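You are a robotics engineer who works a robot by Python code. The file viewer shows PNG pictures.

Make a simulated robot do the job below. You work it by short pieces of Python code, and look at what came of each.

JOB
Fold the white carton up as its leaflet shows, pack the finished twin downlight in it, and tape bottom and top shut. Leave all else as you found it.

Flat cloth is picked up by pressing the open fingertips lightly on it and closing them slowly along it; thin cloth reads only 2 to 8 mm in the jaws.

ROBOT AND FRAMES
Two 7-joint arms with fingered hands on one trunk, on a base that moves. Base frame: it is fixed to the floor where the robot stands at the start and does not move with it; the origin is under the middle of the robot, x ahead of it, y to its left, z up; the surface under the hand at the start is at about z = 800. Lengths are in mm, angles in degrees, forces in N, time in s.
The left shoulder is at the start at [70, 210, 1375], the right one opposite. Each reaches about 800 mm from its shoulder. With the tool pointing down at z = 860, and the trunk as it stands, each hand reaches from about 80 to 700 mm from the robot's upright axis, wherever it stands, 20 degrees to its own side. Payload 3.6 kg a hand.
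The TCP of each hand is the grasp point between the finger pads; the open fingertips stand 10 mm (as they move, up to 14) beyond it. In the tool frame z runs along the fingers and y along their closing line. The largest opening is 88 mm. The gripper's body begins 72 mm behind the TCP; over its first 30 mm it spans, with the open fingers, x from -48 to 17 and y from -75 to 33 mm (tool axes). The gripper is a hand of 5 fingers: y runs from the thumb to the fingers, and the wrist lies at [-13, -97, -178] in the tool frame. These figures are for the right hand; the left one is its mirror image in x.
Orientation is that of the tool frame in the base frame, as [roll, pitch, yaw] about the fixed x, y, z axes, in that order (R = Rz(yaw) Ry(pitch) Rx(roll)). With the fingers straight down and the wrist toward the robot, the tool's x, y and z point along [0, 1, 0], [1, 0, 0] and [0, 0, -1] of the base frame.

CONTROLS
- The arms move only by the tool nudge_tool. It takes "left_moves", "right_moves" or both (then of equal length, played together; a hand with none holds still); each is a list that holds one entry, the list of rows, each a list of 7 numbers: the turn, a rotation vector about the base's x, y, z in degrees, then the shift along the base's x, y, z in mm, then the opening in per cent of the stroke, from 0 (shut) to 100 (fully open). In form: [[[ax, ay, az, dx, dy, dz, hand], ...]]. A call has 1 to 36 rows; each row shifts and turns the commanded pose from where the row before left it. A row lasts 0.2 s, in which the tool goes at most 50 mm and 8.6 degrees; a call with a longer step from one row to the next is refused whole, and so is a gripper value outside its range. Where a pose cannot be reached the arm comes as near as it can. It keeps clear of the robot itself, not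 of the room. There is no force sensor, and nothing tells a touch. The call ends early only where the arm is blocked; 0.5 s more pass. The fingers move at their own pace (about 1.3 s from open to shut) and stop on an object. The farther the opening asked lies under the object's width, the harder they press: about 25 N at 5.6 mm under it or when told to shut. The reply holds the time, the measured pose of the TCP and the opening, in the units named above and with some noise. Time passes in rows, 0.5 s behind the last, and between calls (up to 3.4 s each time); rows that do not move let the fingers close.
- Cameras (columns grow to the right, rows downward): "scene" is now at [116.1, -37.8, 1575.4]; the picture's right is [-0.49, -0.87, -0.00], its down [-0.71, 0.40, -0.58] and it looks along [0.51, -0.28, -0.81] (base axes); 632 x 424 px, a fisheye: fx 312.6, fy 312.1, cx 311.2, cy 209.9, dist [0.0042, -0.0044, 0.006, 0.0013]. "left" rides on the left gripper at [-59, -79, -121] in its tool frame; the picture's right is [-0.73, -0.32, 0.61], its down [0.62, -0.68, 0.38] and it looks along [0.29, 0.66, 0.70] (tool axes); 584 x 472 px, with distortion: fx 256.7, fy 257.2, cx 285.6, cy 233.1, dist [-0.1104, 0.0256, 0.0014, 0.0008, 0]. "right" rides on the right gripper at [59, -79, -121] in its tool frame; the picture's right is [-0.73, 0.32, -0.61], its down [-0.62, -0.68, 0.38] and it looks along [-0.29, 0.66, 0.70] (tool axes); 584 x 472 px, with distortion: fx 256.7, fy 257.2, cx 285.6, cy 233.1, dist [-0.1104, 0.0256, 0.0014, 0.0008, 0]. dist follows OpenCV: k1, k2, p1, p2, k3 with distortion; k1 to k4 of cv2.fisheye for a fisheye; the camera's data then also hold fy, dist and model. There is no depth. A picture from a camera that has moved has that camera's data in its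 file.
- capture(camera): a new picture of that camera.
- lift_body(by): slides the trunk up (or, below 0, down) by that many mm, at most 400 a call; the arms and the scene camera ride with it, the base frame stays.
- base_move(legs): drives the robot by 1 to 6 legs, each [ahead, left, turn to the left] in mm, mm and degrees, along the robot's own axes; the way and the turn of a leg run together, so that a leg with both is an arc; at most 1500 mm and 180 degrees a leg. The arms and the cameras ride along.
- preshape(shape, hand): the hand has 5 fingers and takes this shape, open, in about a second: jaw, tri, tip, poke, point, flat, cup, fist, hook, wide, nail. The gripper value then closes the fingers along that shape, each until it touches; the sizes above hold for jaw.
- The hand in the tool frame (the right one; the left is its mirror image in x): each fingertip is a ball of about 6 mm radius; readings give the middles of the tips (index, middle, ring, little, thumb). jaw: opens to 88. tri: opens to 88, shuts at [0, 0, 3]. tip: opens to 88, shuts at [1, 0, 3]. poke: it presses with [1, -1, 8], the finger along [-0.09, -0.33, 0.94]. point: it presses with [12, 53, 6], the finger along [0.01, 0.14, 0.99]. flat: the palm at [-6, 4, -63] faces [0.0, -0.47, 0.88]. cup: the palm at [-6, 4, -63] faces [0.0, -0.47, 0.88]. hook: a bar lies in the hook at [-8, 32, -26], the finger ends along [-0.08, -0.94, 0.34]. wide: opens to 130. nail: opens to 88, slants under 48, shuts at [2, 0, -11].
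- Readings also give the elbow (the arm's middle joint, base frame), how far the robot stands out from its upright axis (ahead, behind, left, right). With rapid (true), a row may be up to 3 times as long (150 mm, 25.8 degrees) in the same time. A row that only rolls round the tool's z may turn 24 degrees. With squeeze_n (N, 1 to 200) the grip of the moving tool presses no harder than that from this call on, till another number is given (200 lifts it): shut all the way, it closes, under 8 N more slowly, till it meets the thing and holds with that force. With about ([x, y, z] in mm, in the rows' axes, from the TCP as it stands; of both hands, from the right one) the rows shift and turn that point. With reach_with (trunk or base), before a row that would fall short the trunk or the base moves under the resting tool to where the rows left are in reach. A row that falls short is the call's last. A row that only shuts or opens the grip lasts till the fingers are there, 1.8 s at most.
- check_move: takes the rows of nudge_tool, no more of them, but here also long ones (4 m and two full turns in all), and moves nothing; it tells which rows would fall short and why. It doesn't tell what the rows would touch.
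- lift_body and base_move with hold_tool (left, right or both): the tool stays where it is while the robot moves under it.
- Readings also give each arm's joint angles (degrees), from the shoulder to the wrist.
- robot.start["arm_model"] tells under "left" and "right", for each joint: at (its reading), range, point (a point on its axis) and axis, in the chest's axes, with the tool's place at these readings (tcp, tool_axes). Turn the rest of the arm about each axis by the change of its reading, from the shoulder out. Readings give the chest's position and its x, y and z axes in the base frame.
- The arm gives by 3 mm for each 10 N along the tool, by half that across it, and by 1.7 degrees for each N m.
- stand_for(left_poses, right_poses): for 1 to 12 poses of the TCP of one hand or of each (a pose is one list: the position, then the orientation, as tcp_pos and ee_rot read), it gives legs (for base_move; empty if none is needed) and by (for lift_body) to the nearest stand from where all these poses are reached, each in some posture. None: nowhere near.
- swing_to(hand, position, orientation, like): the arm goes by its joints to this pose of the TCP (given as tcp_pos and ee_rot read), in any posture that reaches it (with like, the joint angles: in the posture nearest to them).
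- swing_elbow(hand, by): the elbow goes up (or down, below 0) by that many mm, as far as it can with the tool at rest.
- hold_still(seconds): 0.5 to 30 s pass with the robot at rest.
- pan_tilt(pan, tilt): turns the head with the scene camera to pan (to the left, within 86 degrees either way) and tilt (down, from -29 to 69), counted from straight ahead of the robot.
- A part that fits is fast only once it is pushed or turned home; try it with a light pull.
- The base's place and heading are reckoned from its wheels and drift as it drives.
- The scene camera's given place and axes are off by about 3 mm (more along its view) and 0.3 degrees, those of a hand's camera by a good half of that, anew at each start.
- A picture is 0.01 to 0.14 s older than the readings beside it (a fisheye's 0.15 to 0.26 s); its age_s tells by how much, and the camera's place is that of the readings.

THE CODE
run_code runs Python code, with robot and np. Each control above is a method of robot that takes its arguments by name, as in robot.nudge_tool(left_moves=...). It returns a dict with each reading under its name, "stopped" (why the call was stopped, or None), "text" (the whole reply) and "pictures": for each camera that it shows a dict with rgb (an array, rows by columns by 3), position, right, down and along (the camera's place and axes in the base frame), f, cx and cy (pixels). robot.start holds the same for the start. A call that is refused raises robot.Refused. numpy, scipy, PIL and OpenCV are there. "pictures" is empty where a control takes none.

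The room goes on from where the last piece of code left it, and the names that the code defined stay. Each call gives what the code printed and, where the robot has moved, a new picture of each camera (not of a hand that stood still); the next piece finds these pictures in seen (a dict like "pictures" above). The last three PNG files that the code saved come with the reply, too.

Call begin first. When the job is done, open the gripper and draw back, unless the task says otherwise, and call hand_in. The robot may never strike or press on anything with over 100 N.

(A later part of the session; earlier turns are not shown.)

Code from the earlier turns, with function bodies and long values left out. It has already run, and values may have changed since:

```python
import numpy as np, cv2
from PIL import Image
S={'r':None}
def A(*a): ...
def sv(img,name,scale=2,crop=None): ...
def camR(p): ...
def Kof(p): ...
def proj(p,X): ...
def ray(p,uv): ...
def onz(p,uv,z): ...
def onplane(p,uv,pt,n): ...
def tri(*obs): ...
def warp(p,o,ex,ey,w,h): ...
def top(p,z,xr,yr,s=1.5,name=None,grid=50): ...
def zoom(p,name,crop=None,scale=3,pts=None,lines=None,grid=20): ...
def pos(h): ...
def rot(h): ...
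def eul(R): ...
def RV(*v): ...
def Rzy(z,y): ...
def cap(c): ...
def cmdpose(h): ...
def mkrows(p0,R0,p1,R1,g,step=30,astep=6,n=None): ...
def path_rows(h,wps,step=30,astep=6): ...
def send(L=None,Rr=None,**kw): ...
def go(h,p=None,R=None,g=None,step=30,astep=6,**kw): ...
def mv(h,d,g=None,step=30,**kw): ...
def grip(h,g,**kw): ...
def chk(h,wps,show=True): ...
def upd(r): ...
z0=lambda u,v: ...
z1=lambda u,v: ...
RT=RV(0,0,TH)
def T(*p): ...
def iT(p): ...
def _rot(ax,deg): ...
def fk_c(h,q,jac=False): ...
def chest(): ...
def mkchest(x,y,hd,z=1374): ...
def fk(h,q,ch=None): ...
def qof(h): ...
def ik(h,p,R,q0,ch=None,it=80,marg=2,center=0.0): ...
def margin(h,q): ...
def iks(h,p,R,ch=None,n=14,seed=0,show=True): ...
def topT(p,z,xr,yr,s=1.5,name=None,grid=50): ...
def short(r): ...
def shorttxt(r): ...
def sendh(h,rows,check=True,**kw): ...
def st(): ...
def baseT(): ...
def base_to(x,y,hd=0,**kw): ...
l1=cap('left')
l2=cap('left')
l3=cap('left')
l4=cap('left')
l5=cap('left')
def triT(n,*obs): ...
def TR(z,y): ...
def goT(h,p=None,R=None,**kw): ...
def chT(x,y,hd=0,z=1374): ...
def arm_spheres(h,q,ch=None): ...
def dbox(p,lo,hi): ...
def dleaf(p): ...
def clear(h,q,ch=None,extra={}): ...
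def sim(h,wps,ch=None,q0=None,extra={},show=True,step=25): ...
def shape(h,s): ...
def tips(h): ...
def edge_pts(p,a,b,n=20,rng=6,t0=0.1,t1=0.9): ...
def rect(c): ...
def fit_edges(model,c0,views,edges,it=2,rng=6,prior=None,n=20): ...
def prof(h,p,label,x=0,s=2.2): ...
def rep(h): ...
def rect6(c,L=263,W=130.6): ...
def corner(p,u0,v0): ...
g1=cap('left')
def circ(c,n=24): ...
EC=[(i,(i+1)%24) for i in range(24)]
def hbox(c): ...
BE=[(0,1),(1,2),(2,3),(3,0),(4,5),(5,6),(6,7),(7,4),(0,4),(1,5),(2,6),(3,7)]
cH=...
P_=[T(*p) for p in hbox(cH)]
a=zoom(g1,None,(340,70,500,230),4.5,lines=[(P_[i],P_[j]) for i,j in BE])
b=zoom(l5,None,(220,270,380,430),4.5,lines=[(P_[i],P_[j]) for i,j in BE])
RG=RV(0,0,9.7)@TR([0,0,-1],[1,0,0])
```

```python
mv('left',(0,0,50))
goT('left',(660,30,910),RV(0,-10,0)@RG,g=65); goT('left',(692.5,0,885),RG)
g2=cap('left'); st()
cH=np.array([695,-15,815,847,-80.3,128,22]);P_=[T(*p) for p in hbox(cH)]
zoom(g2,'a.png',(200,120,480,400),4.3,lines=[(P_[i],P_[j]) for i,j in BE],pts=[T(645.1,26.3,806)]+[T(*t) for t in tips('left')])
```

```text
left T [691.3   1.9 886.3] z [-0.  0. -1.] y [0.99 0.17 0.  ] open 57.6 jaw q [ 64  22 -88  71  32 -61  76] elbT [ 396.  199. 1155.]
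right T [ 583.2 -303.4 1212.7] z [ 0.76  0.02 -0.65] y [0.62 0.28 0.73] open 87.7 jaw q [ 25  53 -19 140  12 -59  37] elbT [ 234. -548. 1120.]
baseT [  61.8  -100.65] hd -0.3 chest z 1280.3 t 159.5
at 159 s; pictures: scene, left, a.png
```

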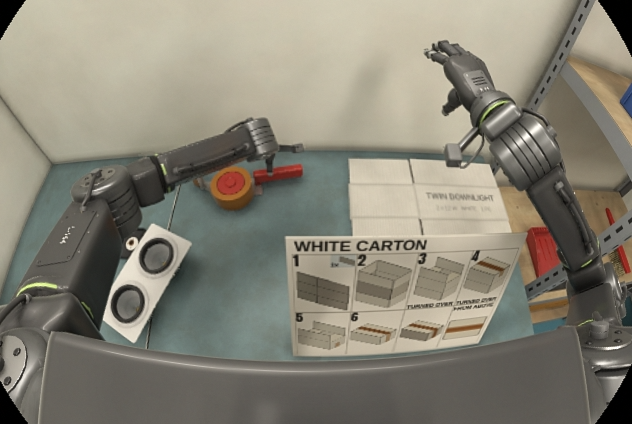

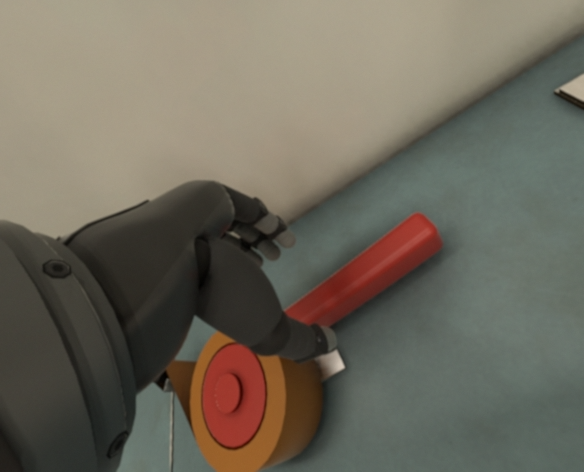

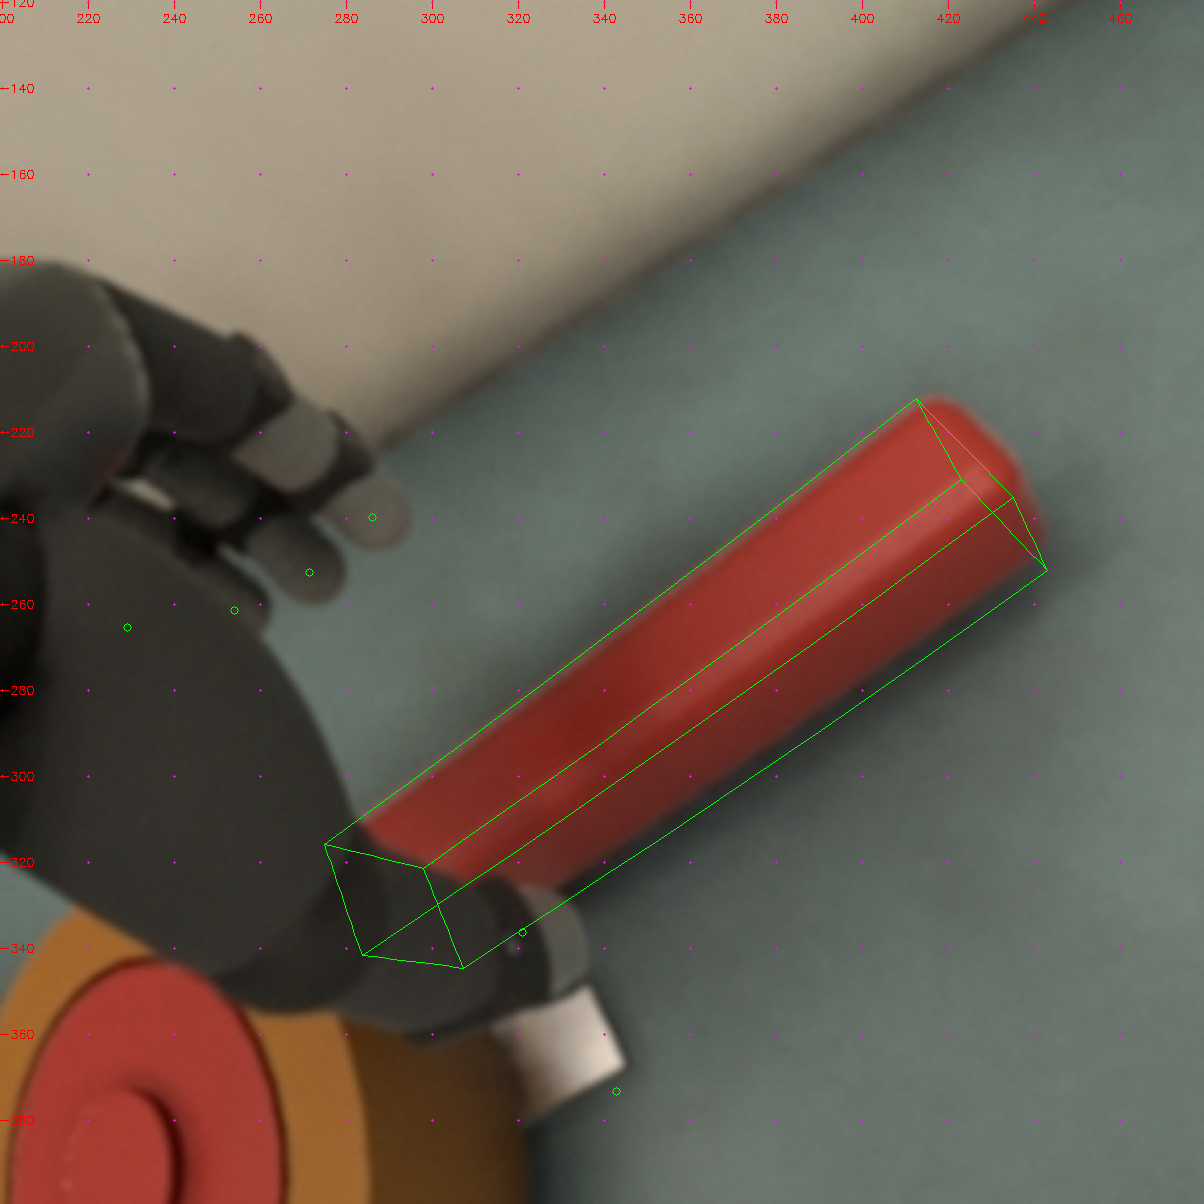

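```python
print(iT(onz(g2,(345,367.5),806)))
goT('left',(694,0,850),RG,step=12); goT('left',(694,0,818),RG,step=8); rep('left')
for i in range(3):
    mv('left',(0,0,-2.5)); rep('left')
g3=cap('left'); zoom(g3,'a.png',(200,120,480,400),4.3)
```

```text
[648.64  23.09 806.  ]
[694.6   0.4 818.2] op 57.6 tips [[-5.5, 34.2, 3.9], [8.6, 33.6, 3.4], [22.9, 35.1, 0.3], [-0.5, -34.7, 3.4]]
[694.7   0.4 814.6] op 57.6 tips [[-5.5, 34.2, 3.9], [8.6, 33.6, 3.4], [22.9, 35.1, 0.3], [-0.5, -34.7, 3.4]]
[693.7  -0.8 814.4] op 57.6 tips [[-5.5, 34.2, 3.9], [8.6, 33.6, 3.4], [22.9, 35.1, 0.3], [-0.5, -34.7, 3.4]]
[695.   -1.3 810.1] op 57.6 tips [[-5.5, 34.2, 3.9], [8.6, 33.6, 3.4], [22.9, 35.1, 0.3], [-0.5, -34.7, 3.4]]
at 165 s; pictures: scene, left, a.png
```

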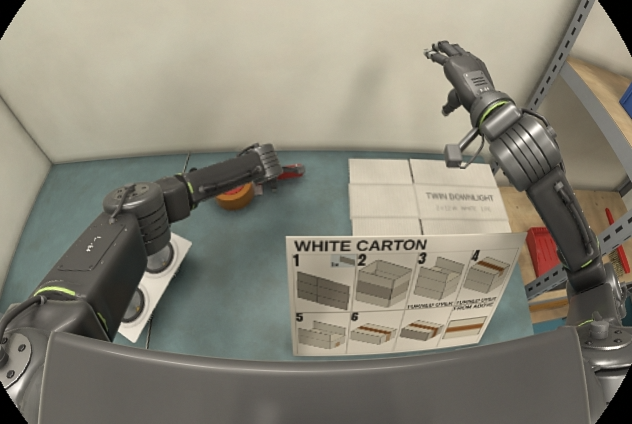

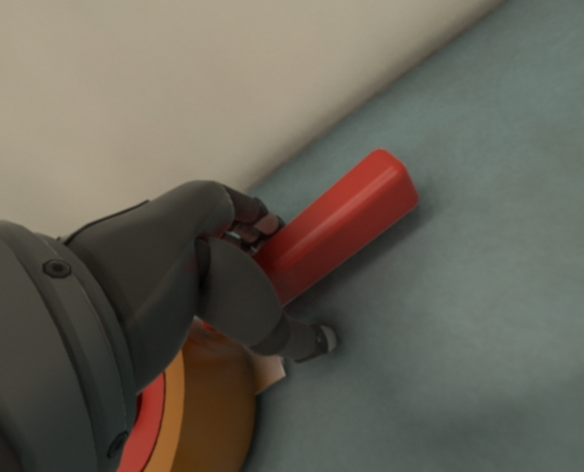

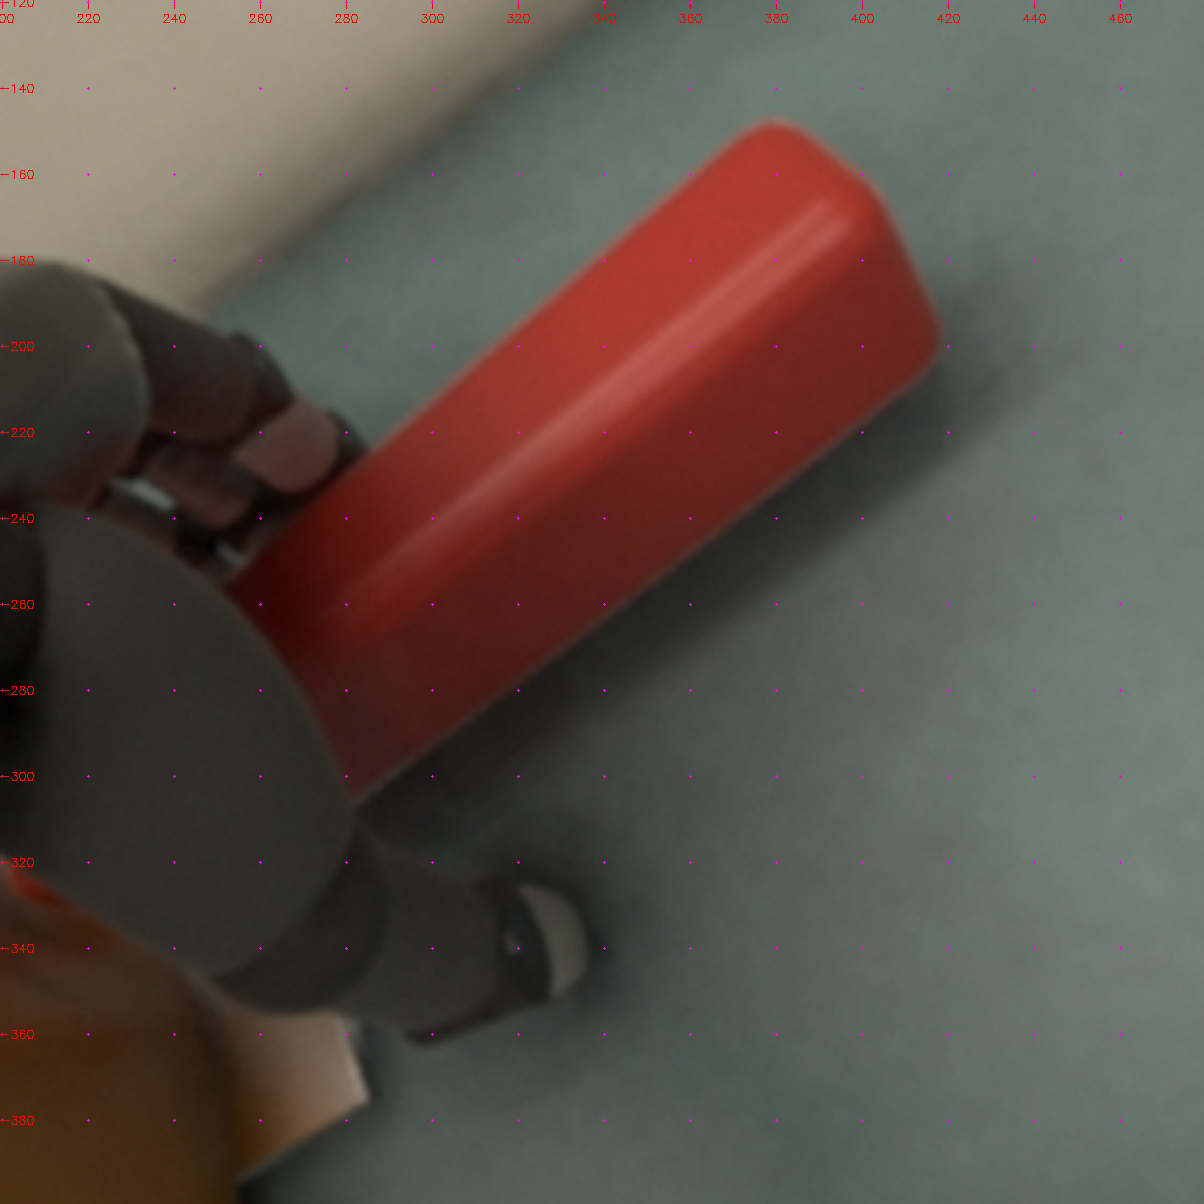

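```python
mv('left',(0,0,1.5)); grip('left',0); upd(robot.hold_still(seconds=1)); rep('left'); print(S['r']['left_fingertips']); g4=cap('left')
mv('left',(0,0,10),step=3); rep('left'); g5=cap('left')
mv('left',(0,0,20),step=5); rep('left'); g6=cap('left')
Image.fromarray(np.hstack([zoom(g,None,(160,100,460,472),1.8) for g in (g4,g5,g6)])).save('a.png')
```

```text
[695.5   0.3 811.4] op 9.9 tips [[-4.2, 6.5, 2.0], [9.2, 1.8, -0.6], [22.9, 4.6, -0.8], [-3.1, -5.9, -0.3]]
[[-4.2, 6.5, 2.0], [9.2, 1.8, -0.6], [22.9, 4.6, -0.8], [36.3, 9.8, -10.8], [-3.1, -5.9, -0.3]]
[694.2  -0.1 822.3] op 9.2 tips [[-5.2, 5.1, 1.6], [9.2, 1.8, -0.6], [22.5, 3.0, -1.0], [-1.5, -6.9, -0.4]]
[694.6  -0.  842.6] op 6.7 tips [[-2.8, 4.6, 2.2], [8.6, 0.8, -0.2], [23.3, 0.3, -2.5], [1.4, -6.4, -0.5]]
at 172 s; pictures: scene, left, a.png
```

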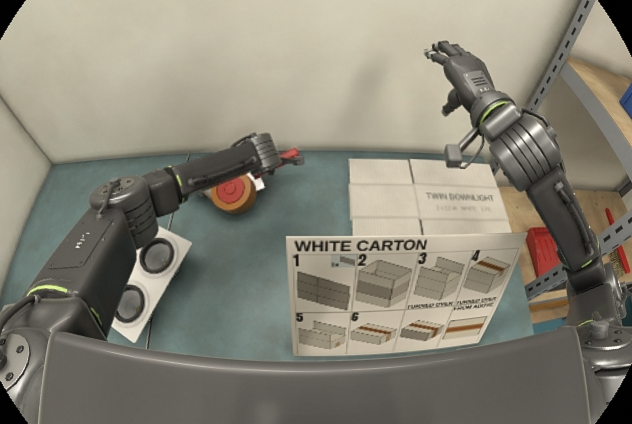

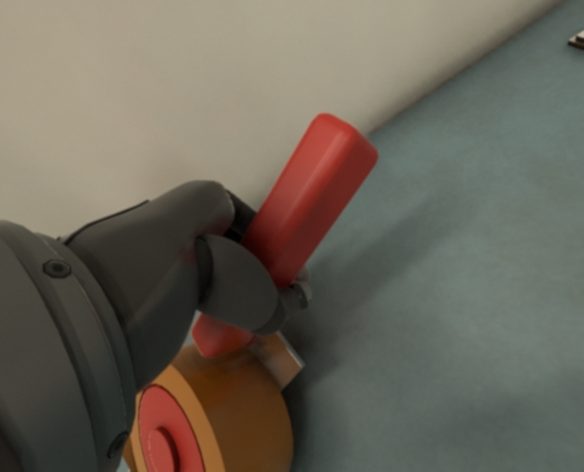

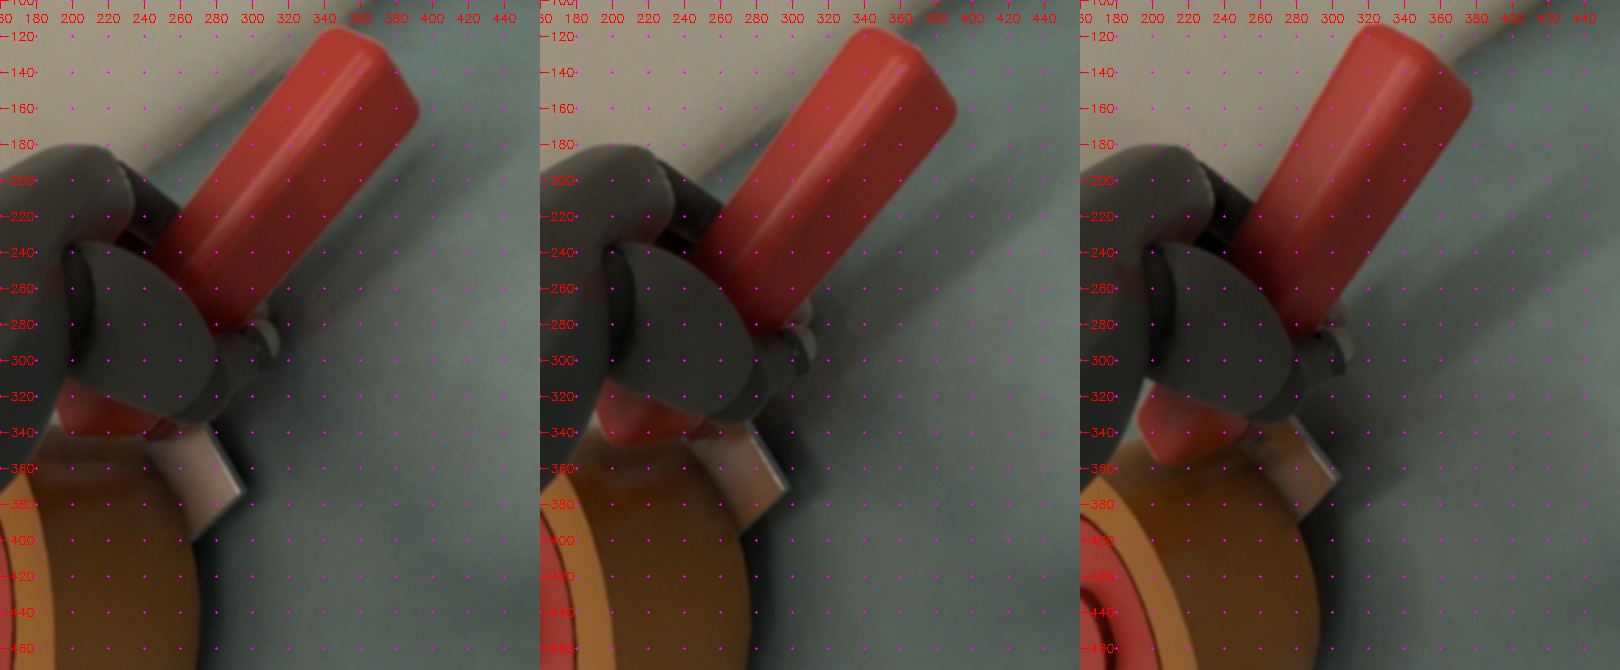

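```python
mv('left',(0,0,-30),step=5); rep('left')
for g in (10,18,26,40,65): grip('left',g)
rep('left')
mv('left',(0,0,75),step=12)
g7=cap('left'); s8=cap('scene')
zoom(g7,'a.png',(150,120,480,472),3.3,lines=[(P_[i],P_[j]) for i,j in BE])
```

```text
[695.   -1.3 813.4] op 5.8 tips [[-7.8, 4.6, 1.9], [8.6, -0.7, -1.2], [22.6, -0.1, -2.1], [1.4, -6.4, -0.5]]
[693.8  -0.4 812.6] op 57.1 tips [[-5.6, 33.9, 2.3], [8.4, 34.8, 2.9], [22.7, 34.7, 0.7], [-0.1, -34.8, 2.7]]
at 180 s; pictures: scene, left, a.png
```

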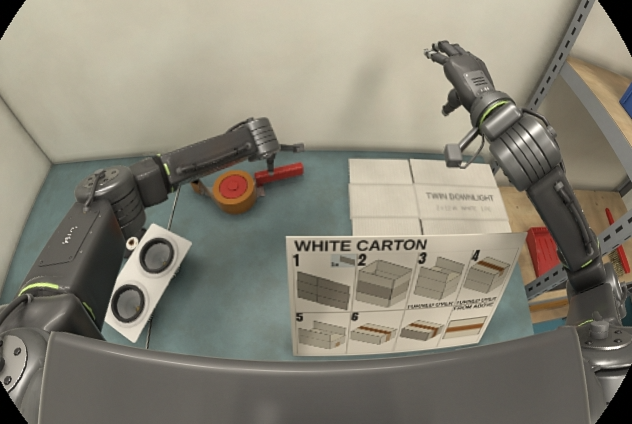

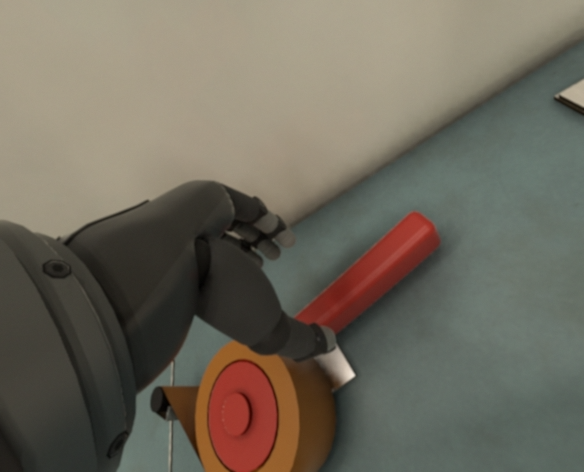

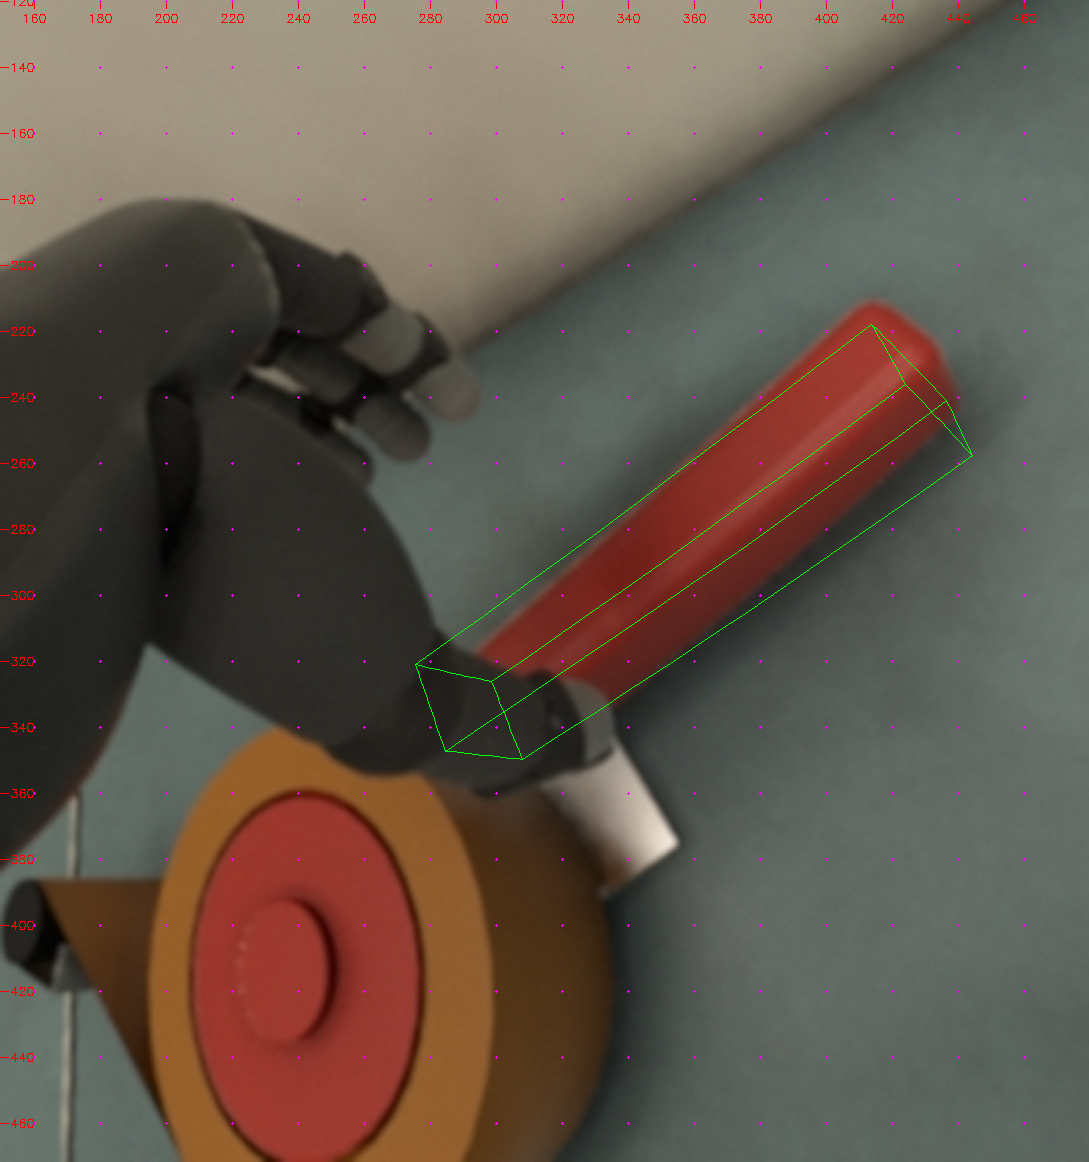

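```python
def gun_geom():
    L=[]
    def ring(a,b,c,r,n=24):
        t=np.linspace(0,2*np.pi,n+1);p=[A(a+r*np.cos(x),b+r*np.sin(x),c) for x in t];return list(zip(p[:-1],p[1:]))
    L+=ring(106.7,59.6,-24,54)+ring(106.7,59.6,24,54)+ring(106.7,59.6,-24,38)+ring(106.7,59.6,-27.5,14,12)+ring(0,0,-25,12,12)+ring(0,0,25,12,12)
    B=[A(a,b,c) for c in(-16,16) for a,b in((293,24),(293,46),(165,46),(165,24))]
    L+=[(B[i],B[j]) for i,j in BE]
    L+=[(A(11,26,-25),A(11,26,25))]
    return L
GG=gun_geom()
def gun_lines(o,Rg): return [(o+Rg@a,o+Rg@b) for a,b in GG]   # base frame
def gun_flat(x,y,ang):
    # x,y: T place of the roll centre; ang: T heading of the handle
    a=A(np.cos(np.radians(ang)),np.sin(np.radians(ang)),0);c=A(0,0,-1);b=np.cross(c,a);Rg=RT@np.stack([a,b,c],1)
    return T(x,y,831)-Rg@A(106.7,59.6,0),Rg
kn=iT(onz(g7,(235,414),858.3));pc=iT(onz(g7,(355,375),806));ro=iT(onz(g7,(157,398),856));print(kn,pc,ro)
ang=np.degrees(np.arctan2(*(pc-ro)[1::-1]))+np.degrees(np.arctan2(77.5,180.3));print(ang)
o,Rg=gun_flat(kn[0],kn[1],ang)
zoom(g7,'a.png',(130,160,480,472),3.3,lines=gun_lines(o,Rg))
print(iT(o+Rg@A(208,35,0)))
```

```text
[637.9   93.32 858.3 ] [645.15  16.27 806.  ] [668.67 209.21 856.  ]
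-73.69108054339793
[689.95   3.   831.  ]
at 180 s; pictures: a.png
```

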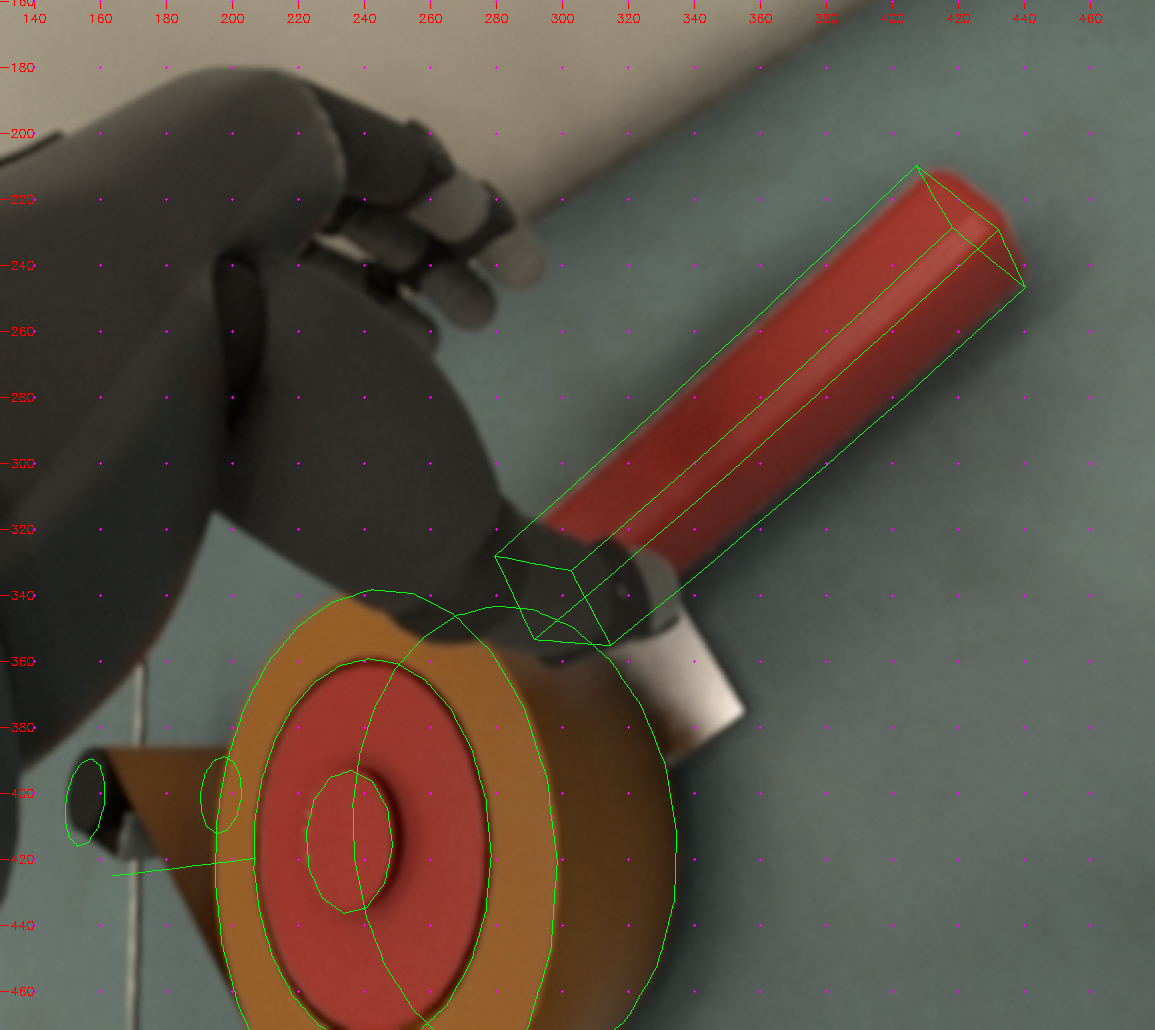

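```python
RG=RV(0,0,ang+90)@TR([0,0,-1],[1,0,0])
goT('left',(690,3,860),RG,g=55,step=12); goT('left',(690,3,827),RG,step=8)
grip('left',30); grip('left',0); upd(robot.hold_still(seconds=1.5)); rep('left'); print(S['r']['left_fingertips']); g4=cap('left')
mv('left',(0,0,10),step=3); rep('left'); g5=cap('left')
mv('left',(0,0,15),step=5); rep('left'); g6=cap('left')
Image.fromarray(np.hstack([zoom(g,None,(160,100,460,472),1.8) for g in (g4,g5,g6)])).save('a.png')
```

```text
[689.1   3.3 828.4] op 17.1 tips [[-4.3, 15.0, 3.0], [10.4, 16.3, 1.6], [22.5, 14.7, -0.3], [-1.0, -13.0, 2.3]]
[[-4.3, 15.0, 3.0], [10.4, 16.3, 1.6], [22.5, 14.7, -0.3], [36.2, 14.3, -10.0], [-1.0, -13.0, 2.3]]
[690.9   2.5 837.8] op 16.8 tips [[-4.3, 15.0, 3.0], [9.4, 15.2, 1.3], [23.2, 14.2, -0.1], [-1.0, -13.0, 2.3]]
[689.    2.5 853.3] op 16.3 tips [[-4.3, 15.0, 3.0], [9.0, 14.6, 3.3], [23.2, 14.2, -0.1], [0.7, -12.4, 1.4]]
at 189 s; pictures: scene, left, a.png
```

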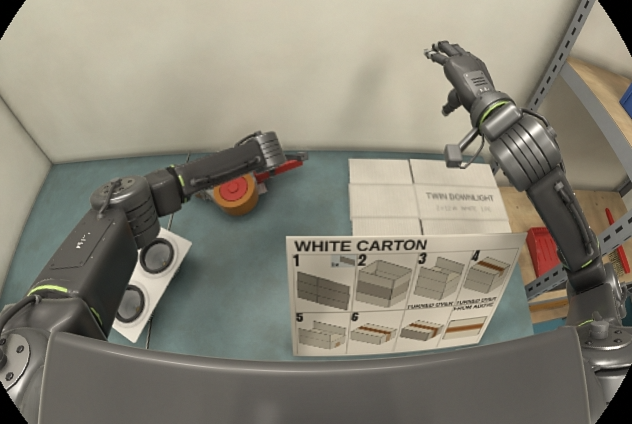

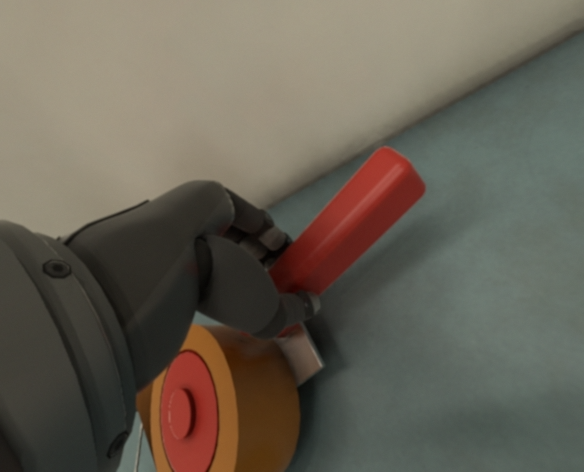

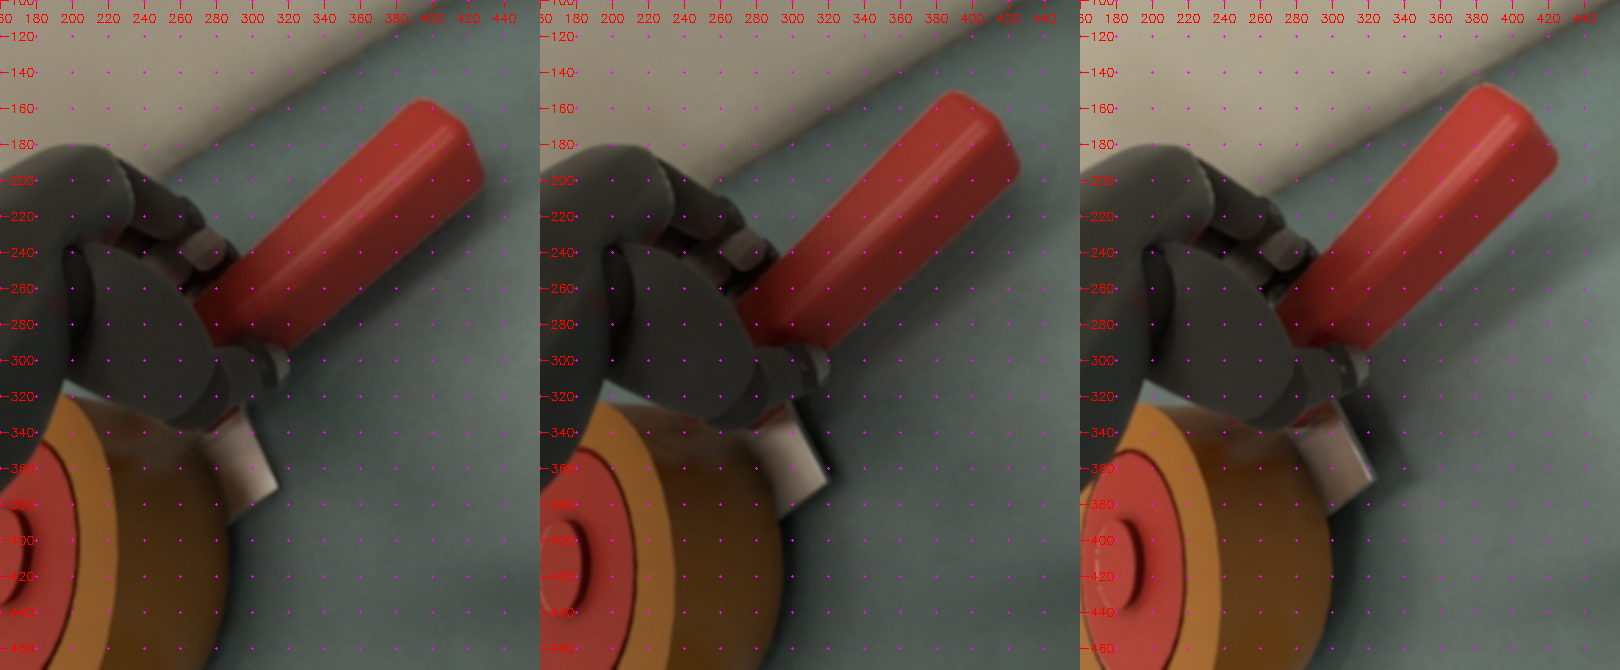

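```python
mv('left',(0,0,-25),step=5); rep('left')
for g in (30,60): grip('left',g)
mv('left',(0,0,70),step=12)
shape('left','wide')
goT('left',(640,90,890),RG)
g8=cap('left'); st()
zoom(g8,'a.png',(130,100,520,440),3.3,lines=gun_lines(o,Rg))
```

```text
[690.1   2.2 828. ] op 16.2 tips [[-4.3, 15.0, 3.0], [9.0, 14.6, 3.3], [23.2, 15.1, -0.2], [0.7, -12.4, 1.4]]
left T [641.8  90.8 891.9] z [ 0.  0. -1.] y [0.96 0.28 0.  ] open 129.8 wide q [ 61  39 -87  90  29 -66  83] elbT [ 355.  284. 1156.]
right T [ 584.6 -304.3 1212.3] z [ 0.76  0.02 -0.65] y [0.62 0.28 0.73] open 87.7 jaw q [ 25  53 -19 140  12 -59  37] elbT [ 234. -549. 1117.]
baseT [  61.8  -100.65] hd -0.3 chest z 1280.4 t 196.5
at 197 s; pictures: scene, left, a.png
```

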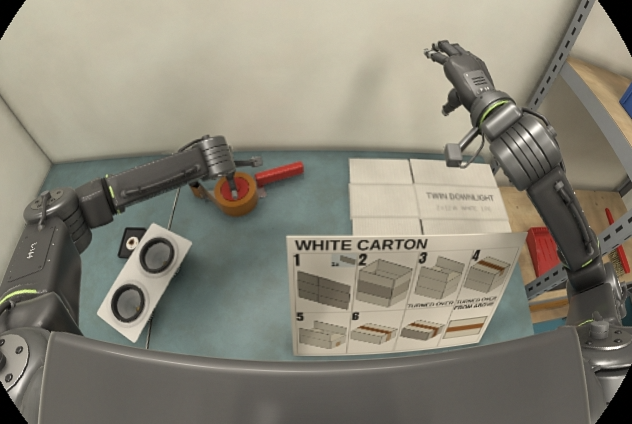

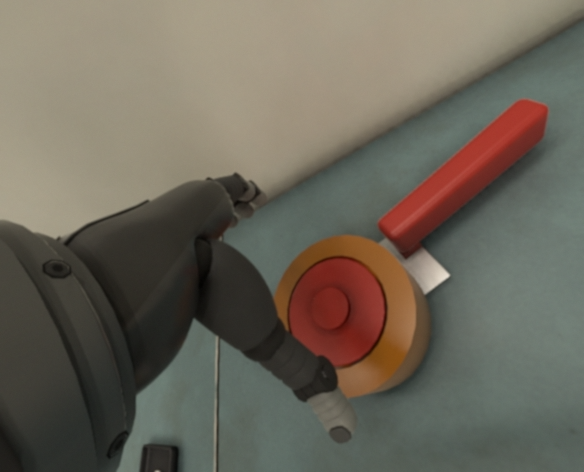

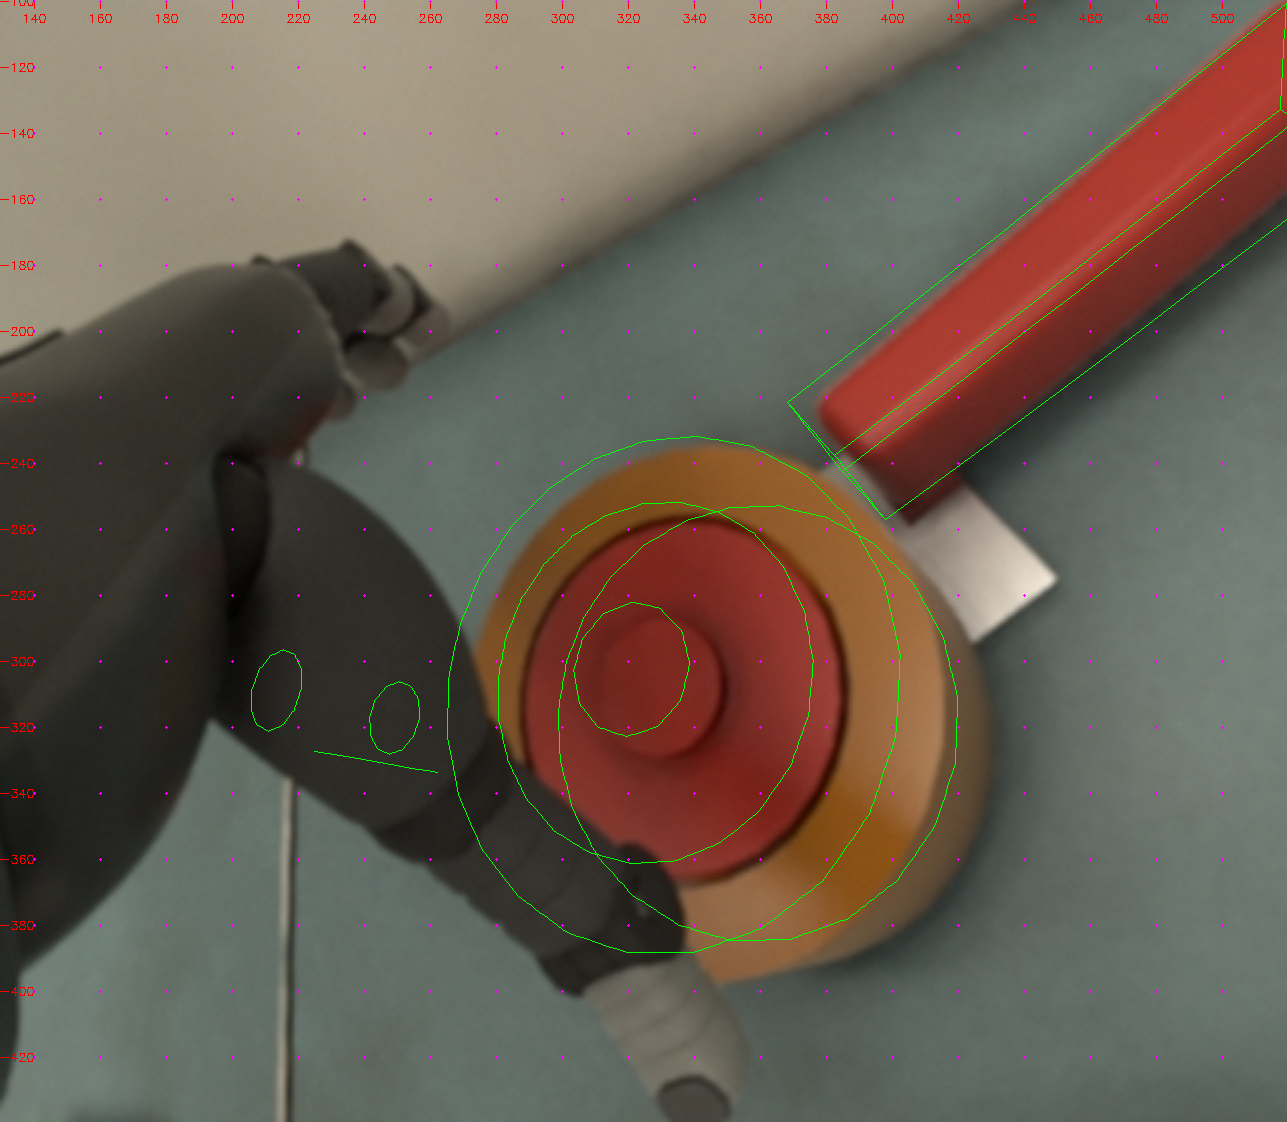

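```python
kn=iT(onz(g8,(329,307.5),858.3));pc=iT(onz(g8,(450,275),806));print(kn,pc)
ang=np.degrees(np.arctan2(*(pc-kn)[1::-1]))+np.degrees(np.arctan2(77.5-59.6,180.3-106.7));print(ang)
o,Rg=gun_flat(kn[0],kn[1],ang)
RG=RV(0,0,ang+90)@TR([0,0,-1],[1,0,0])
pg=iT(o+Rg@A(106.7+4,59.6+6,0));print(pg)
goT('left',(pg[0],pg[1],865),RG,step=10);goT('left',(pg[0],pg[1],831),RG,step=6);rep('left')
grip('left',0); upd(robot.hold_still(seconds=1.5)); rep('left'); print(S['r']['left_fingertips']); g4=cap('left')
mv('left',(0,0,10),step=3); rep('left'); g5=cap('left')
mv('left',(0,0,15),step=5); rep('left'); g6=cap('left')
Image.fromarray(np.hstack([zoom(g,None,(200,20,560,440),1.5) for g in (g4,g5,g6)])).save('a.png')
```

```text
[632.3   87.59 858.3 ] [643.42  12.19 806.  ]
-67.9430518941258
[628.25  81.63 831.  ]
[628.9  82.6 832.6] op 129.9 tips [[-5.0, 70.3, -11.6], [9.1, 71.1, -11.2], [23.9, 71.2, -13.5], [1.0, -71.4, -12.3]]
[629.4  81.6 830.7] op 121.5 tips [[-4.8, 67.1, -9.1], [8.7, 62.9, -5.0], [22.3, 63.6, -6.9], [-1.3, -68.4, -10.8]]
[[-4.8, 67.1, -9.1], [8.7, 62.9, -5.0], [22.3, 63.6, -6.9], [35.7, 56.7, -22.4], [-1.3, -68.4, -10.8]]
[628.   83.  841.3] op 113.6 tips [[-4.3, 60.1, -5.3], [9.6, 59.6, -3.1], [22.6, 58.7, -4.9], [0.1, -59.3, -4.9]]
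[627.9  82.7 855. ] op 100.9 tips [[-4.7, 56.8, -1.7], [8.9, 55.8, 0.9], [23.3, 55.4, -2.1], [0.3, -57.6, -3.3]]
at 205 s; pictures: scene, left, a.png
```

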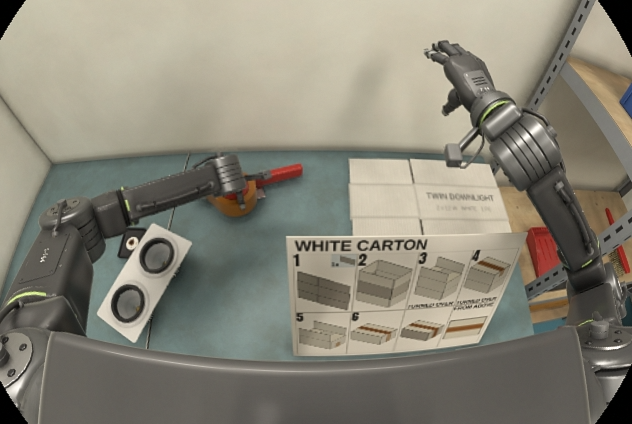

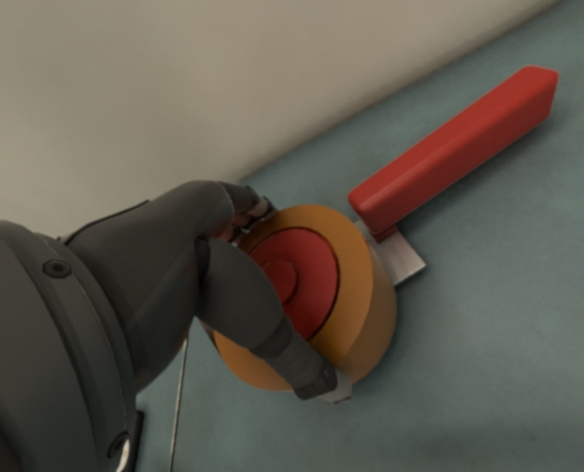

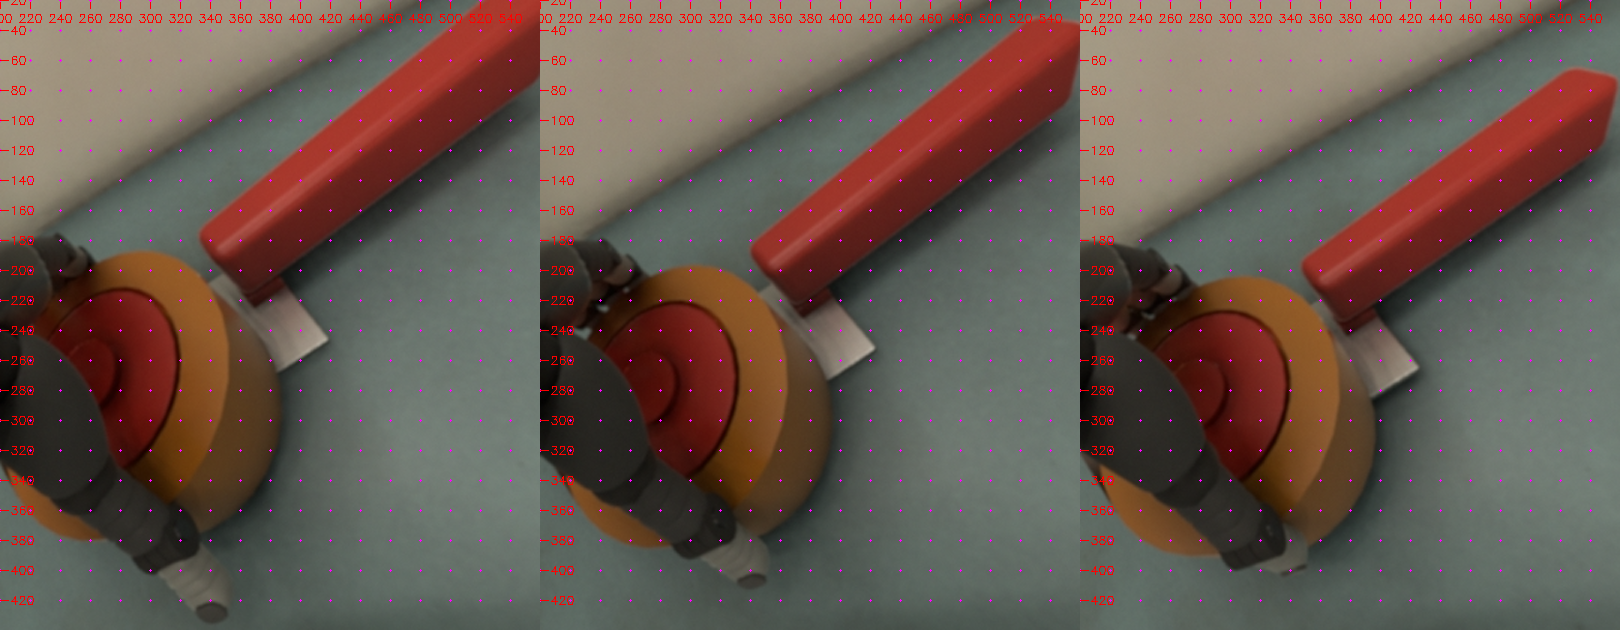

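```python
def gunpts(c):
    # c: roll-centre T xyz, yaw of handle, pitch(about b), roll(about a)
    o,Rg=gunpose(c);L=[]
    for r,cc in((38,-24),(54,-24)):
        r=r*1.004
        L+=[iT(o+Rg@A(106.7+r*np.cos(t),59.6+r*np.sin(t),cc)) for t in np.linspace(0,2*np.pi,24,endpoint=False)]
    L+=[iT(o+Rg@A(a,b,cc)) for cc in(-15,15) for a,b in((293,25),(293,45),(167,45),(167,25))]
    return L
def gunpose(c):
    _,Rg=gun_flat(0,0,c[3]);Rg=Rg@RV(c[5],c[4],0);return T(*c[:3])-Rg@A(106.7,59.6,0),Rg
E_in=[(i,(i+1)%24) for i in range(24)];E_out=[(24+i,24+(i+1)%24) for i in range(24)]
vis=[20,21,22,23,0,1,2,3,4,5]
ims=[]
for g in (g8,g4,g6):
    c=fit_edges(gunpts,(kn[0],kn[1],831,ang,0,0),[g],[[E_in[i] for i in vis]+[E_out[i] for i in vis[:7]]+[(51,48)]*3+[(53,54)]*3],n=3,rng=7,it=3,prior=A(0,0,0,0,.3,.3))
    ims.append(zoom(g,None,(200,20,560,440),1.5,lines=gun_lines(*gunpose(c)),grid=0))
Image.fromarray(np.hstack(ims)).save('a.png')
```

```text
fit [631.9  88.7 833.  -69.5  -2.4   0.3] med res 0.19 71
fit [628.7  87.7 832.1 -68.4  -0.6  -1. ] med res 0.22 58
fit [623.7  88.  844.5 -67.7  -6.9  -1.7] med res 0.28 73
at 205 s; pictures: a.png
```

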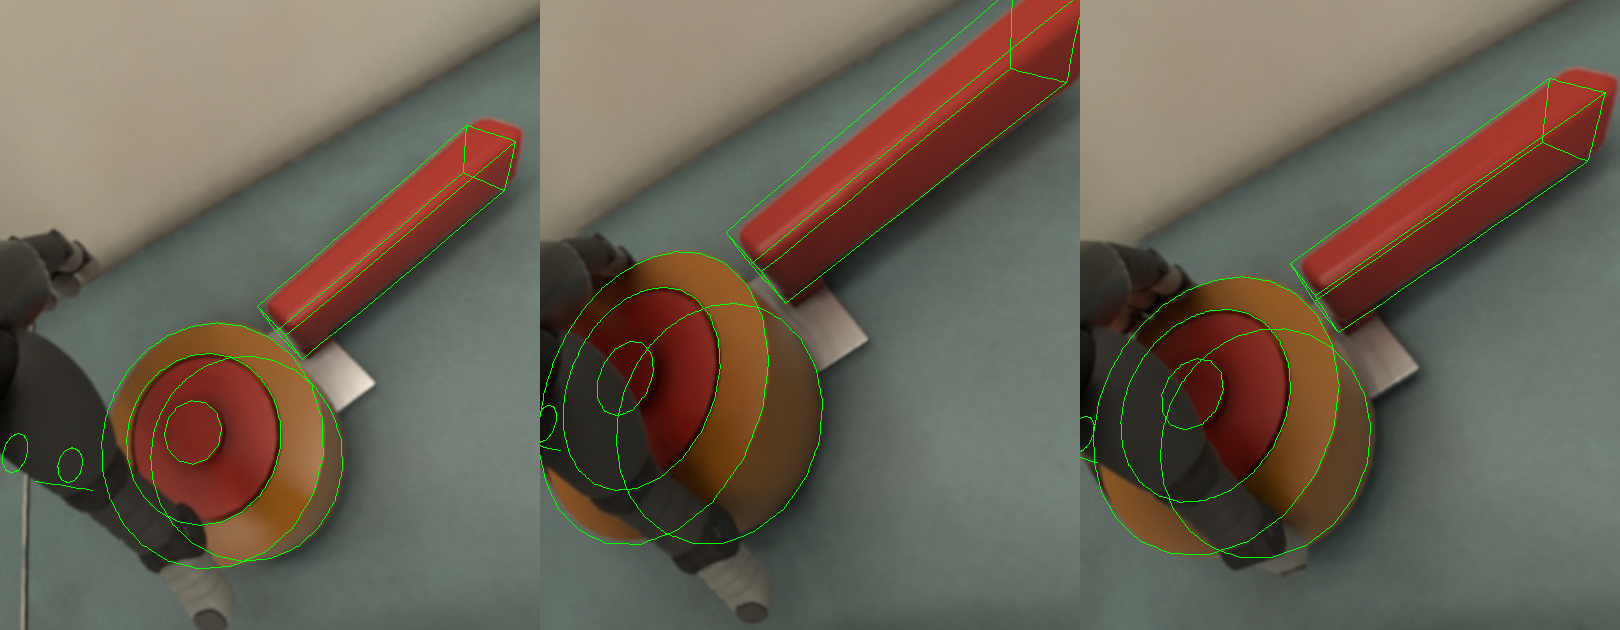

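```python
def fitgun(g,c0,name=None,rng=7):
    c=fit_edges(gunpts,c0,[g],[[E_in[i] for i in vis]+[E_out[i] for i in vis[:7]]+[(51,48)]*3+[(53,54)]*3],n=3,rng=rng,it=3,prior=A(0,0,0,0,.1,.1))
    if name: zoom(g,name,(160,0,584,440),2.5,lines=gun_lines(*gunpose(c)),grid=0)
    return c
mv('left',(0,0,12),step=4); rep('left'); g9=cap('left')
c9=fitgun(g9,c+A(0,0,11,0,-2,0),'a.png')
```

```text
[630.   81.9 867.8] op 100.9 tips [[-6.2, 56.8, -2.4], [8.9, 55.8, 0.9], [23.5, 53.1, -3.3], [0.3, -57.6, -3.3]]
fit [624.4  88.6 856.9 -68.4  -5.2  -2.6] med res 0.19 67
at 206 s; pictures: scene, left, a.png
```

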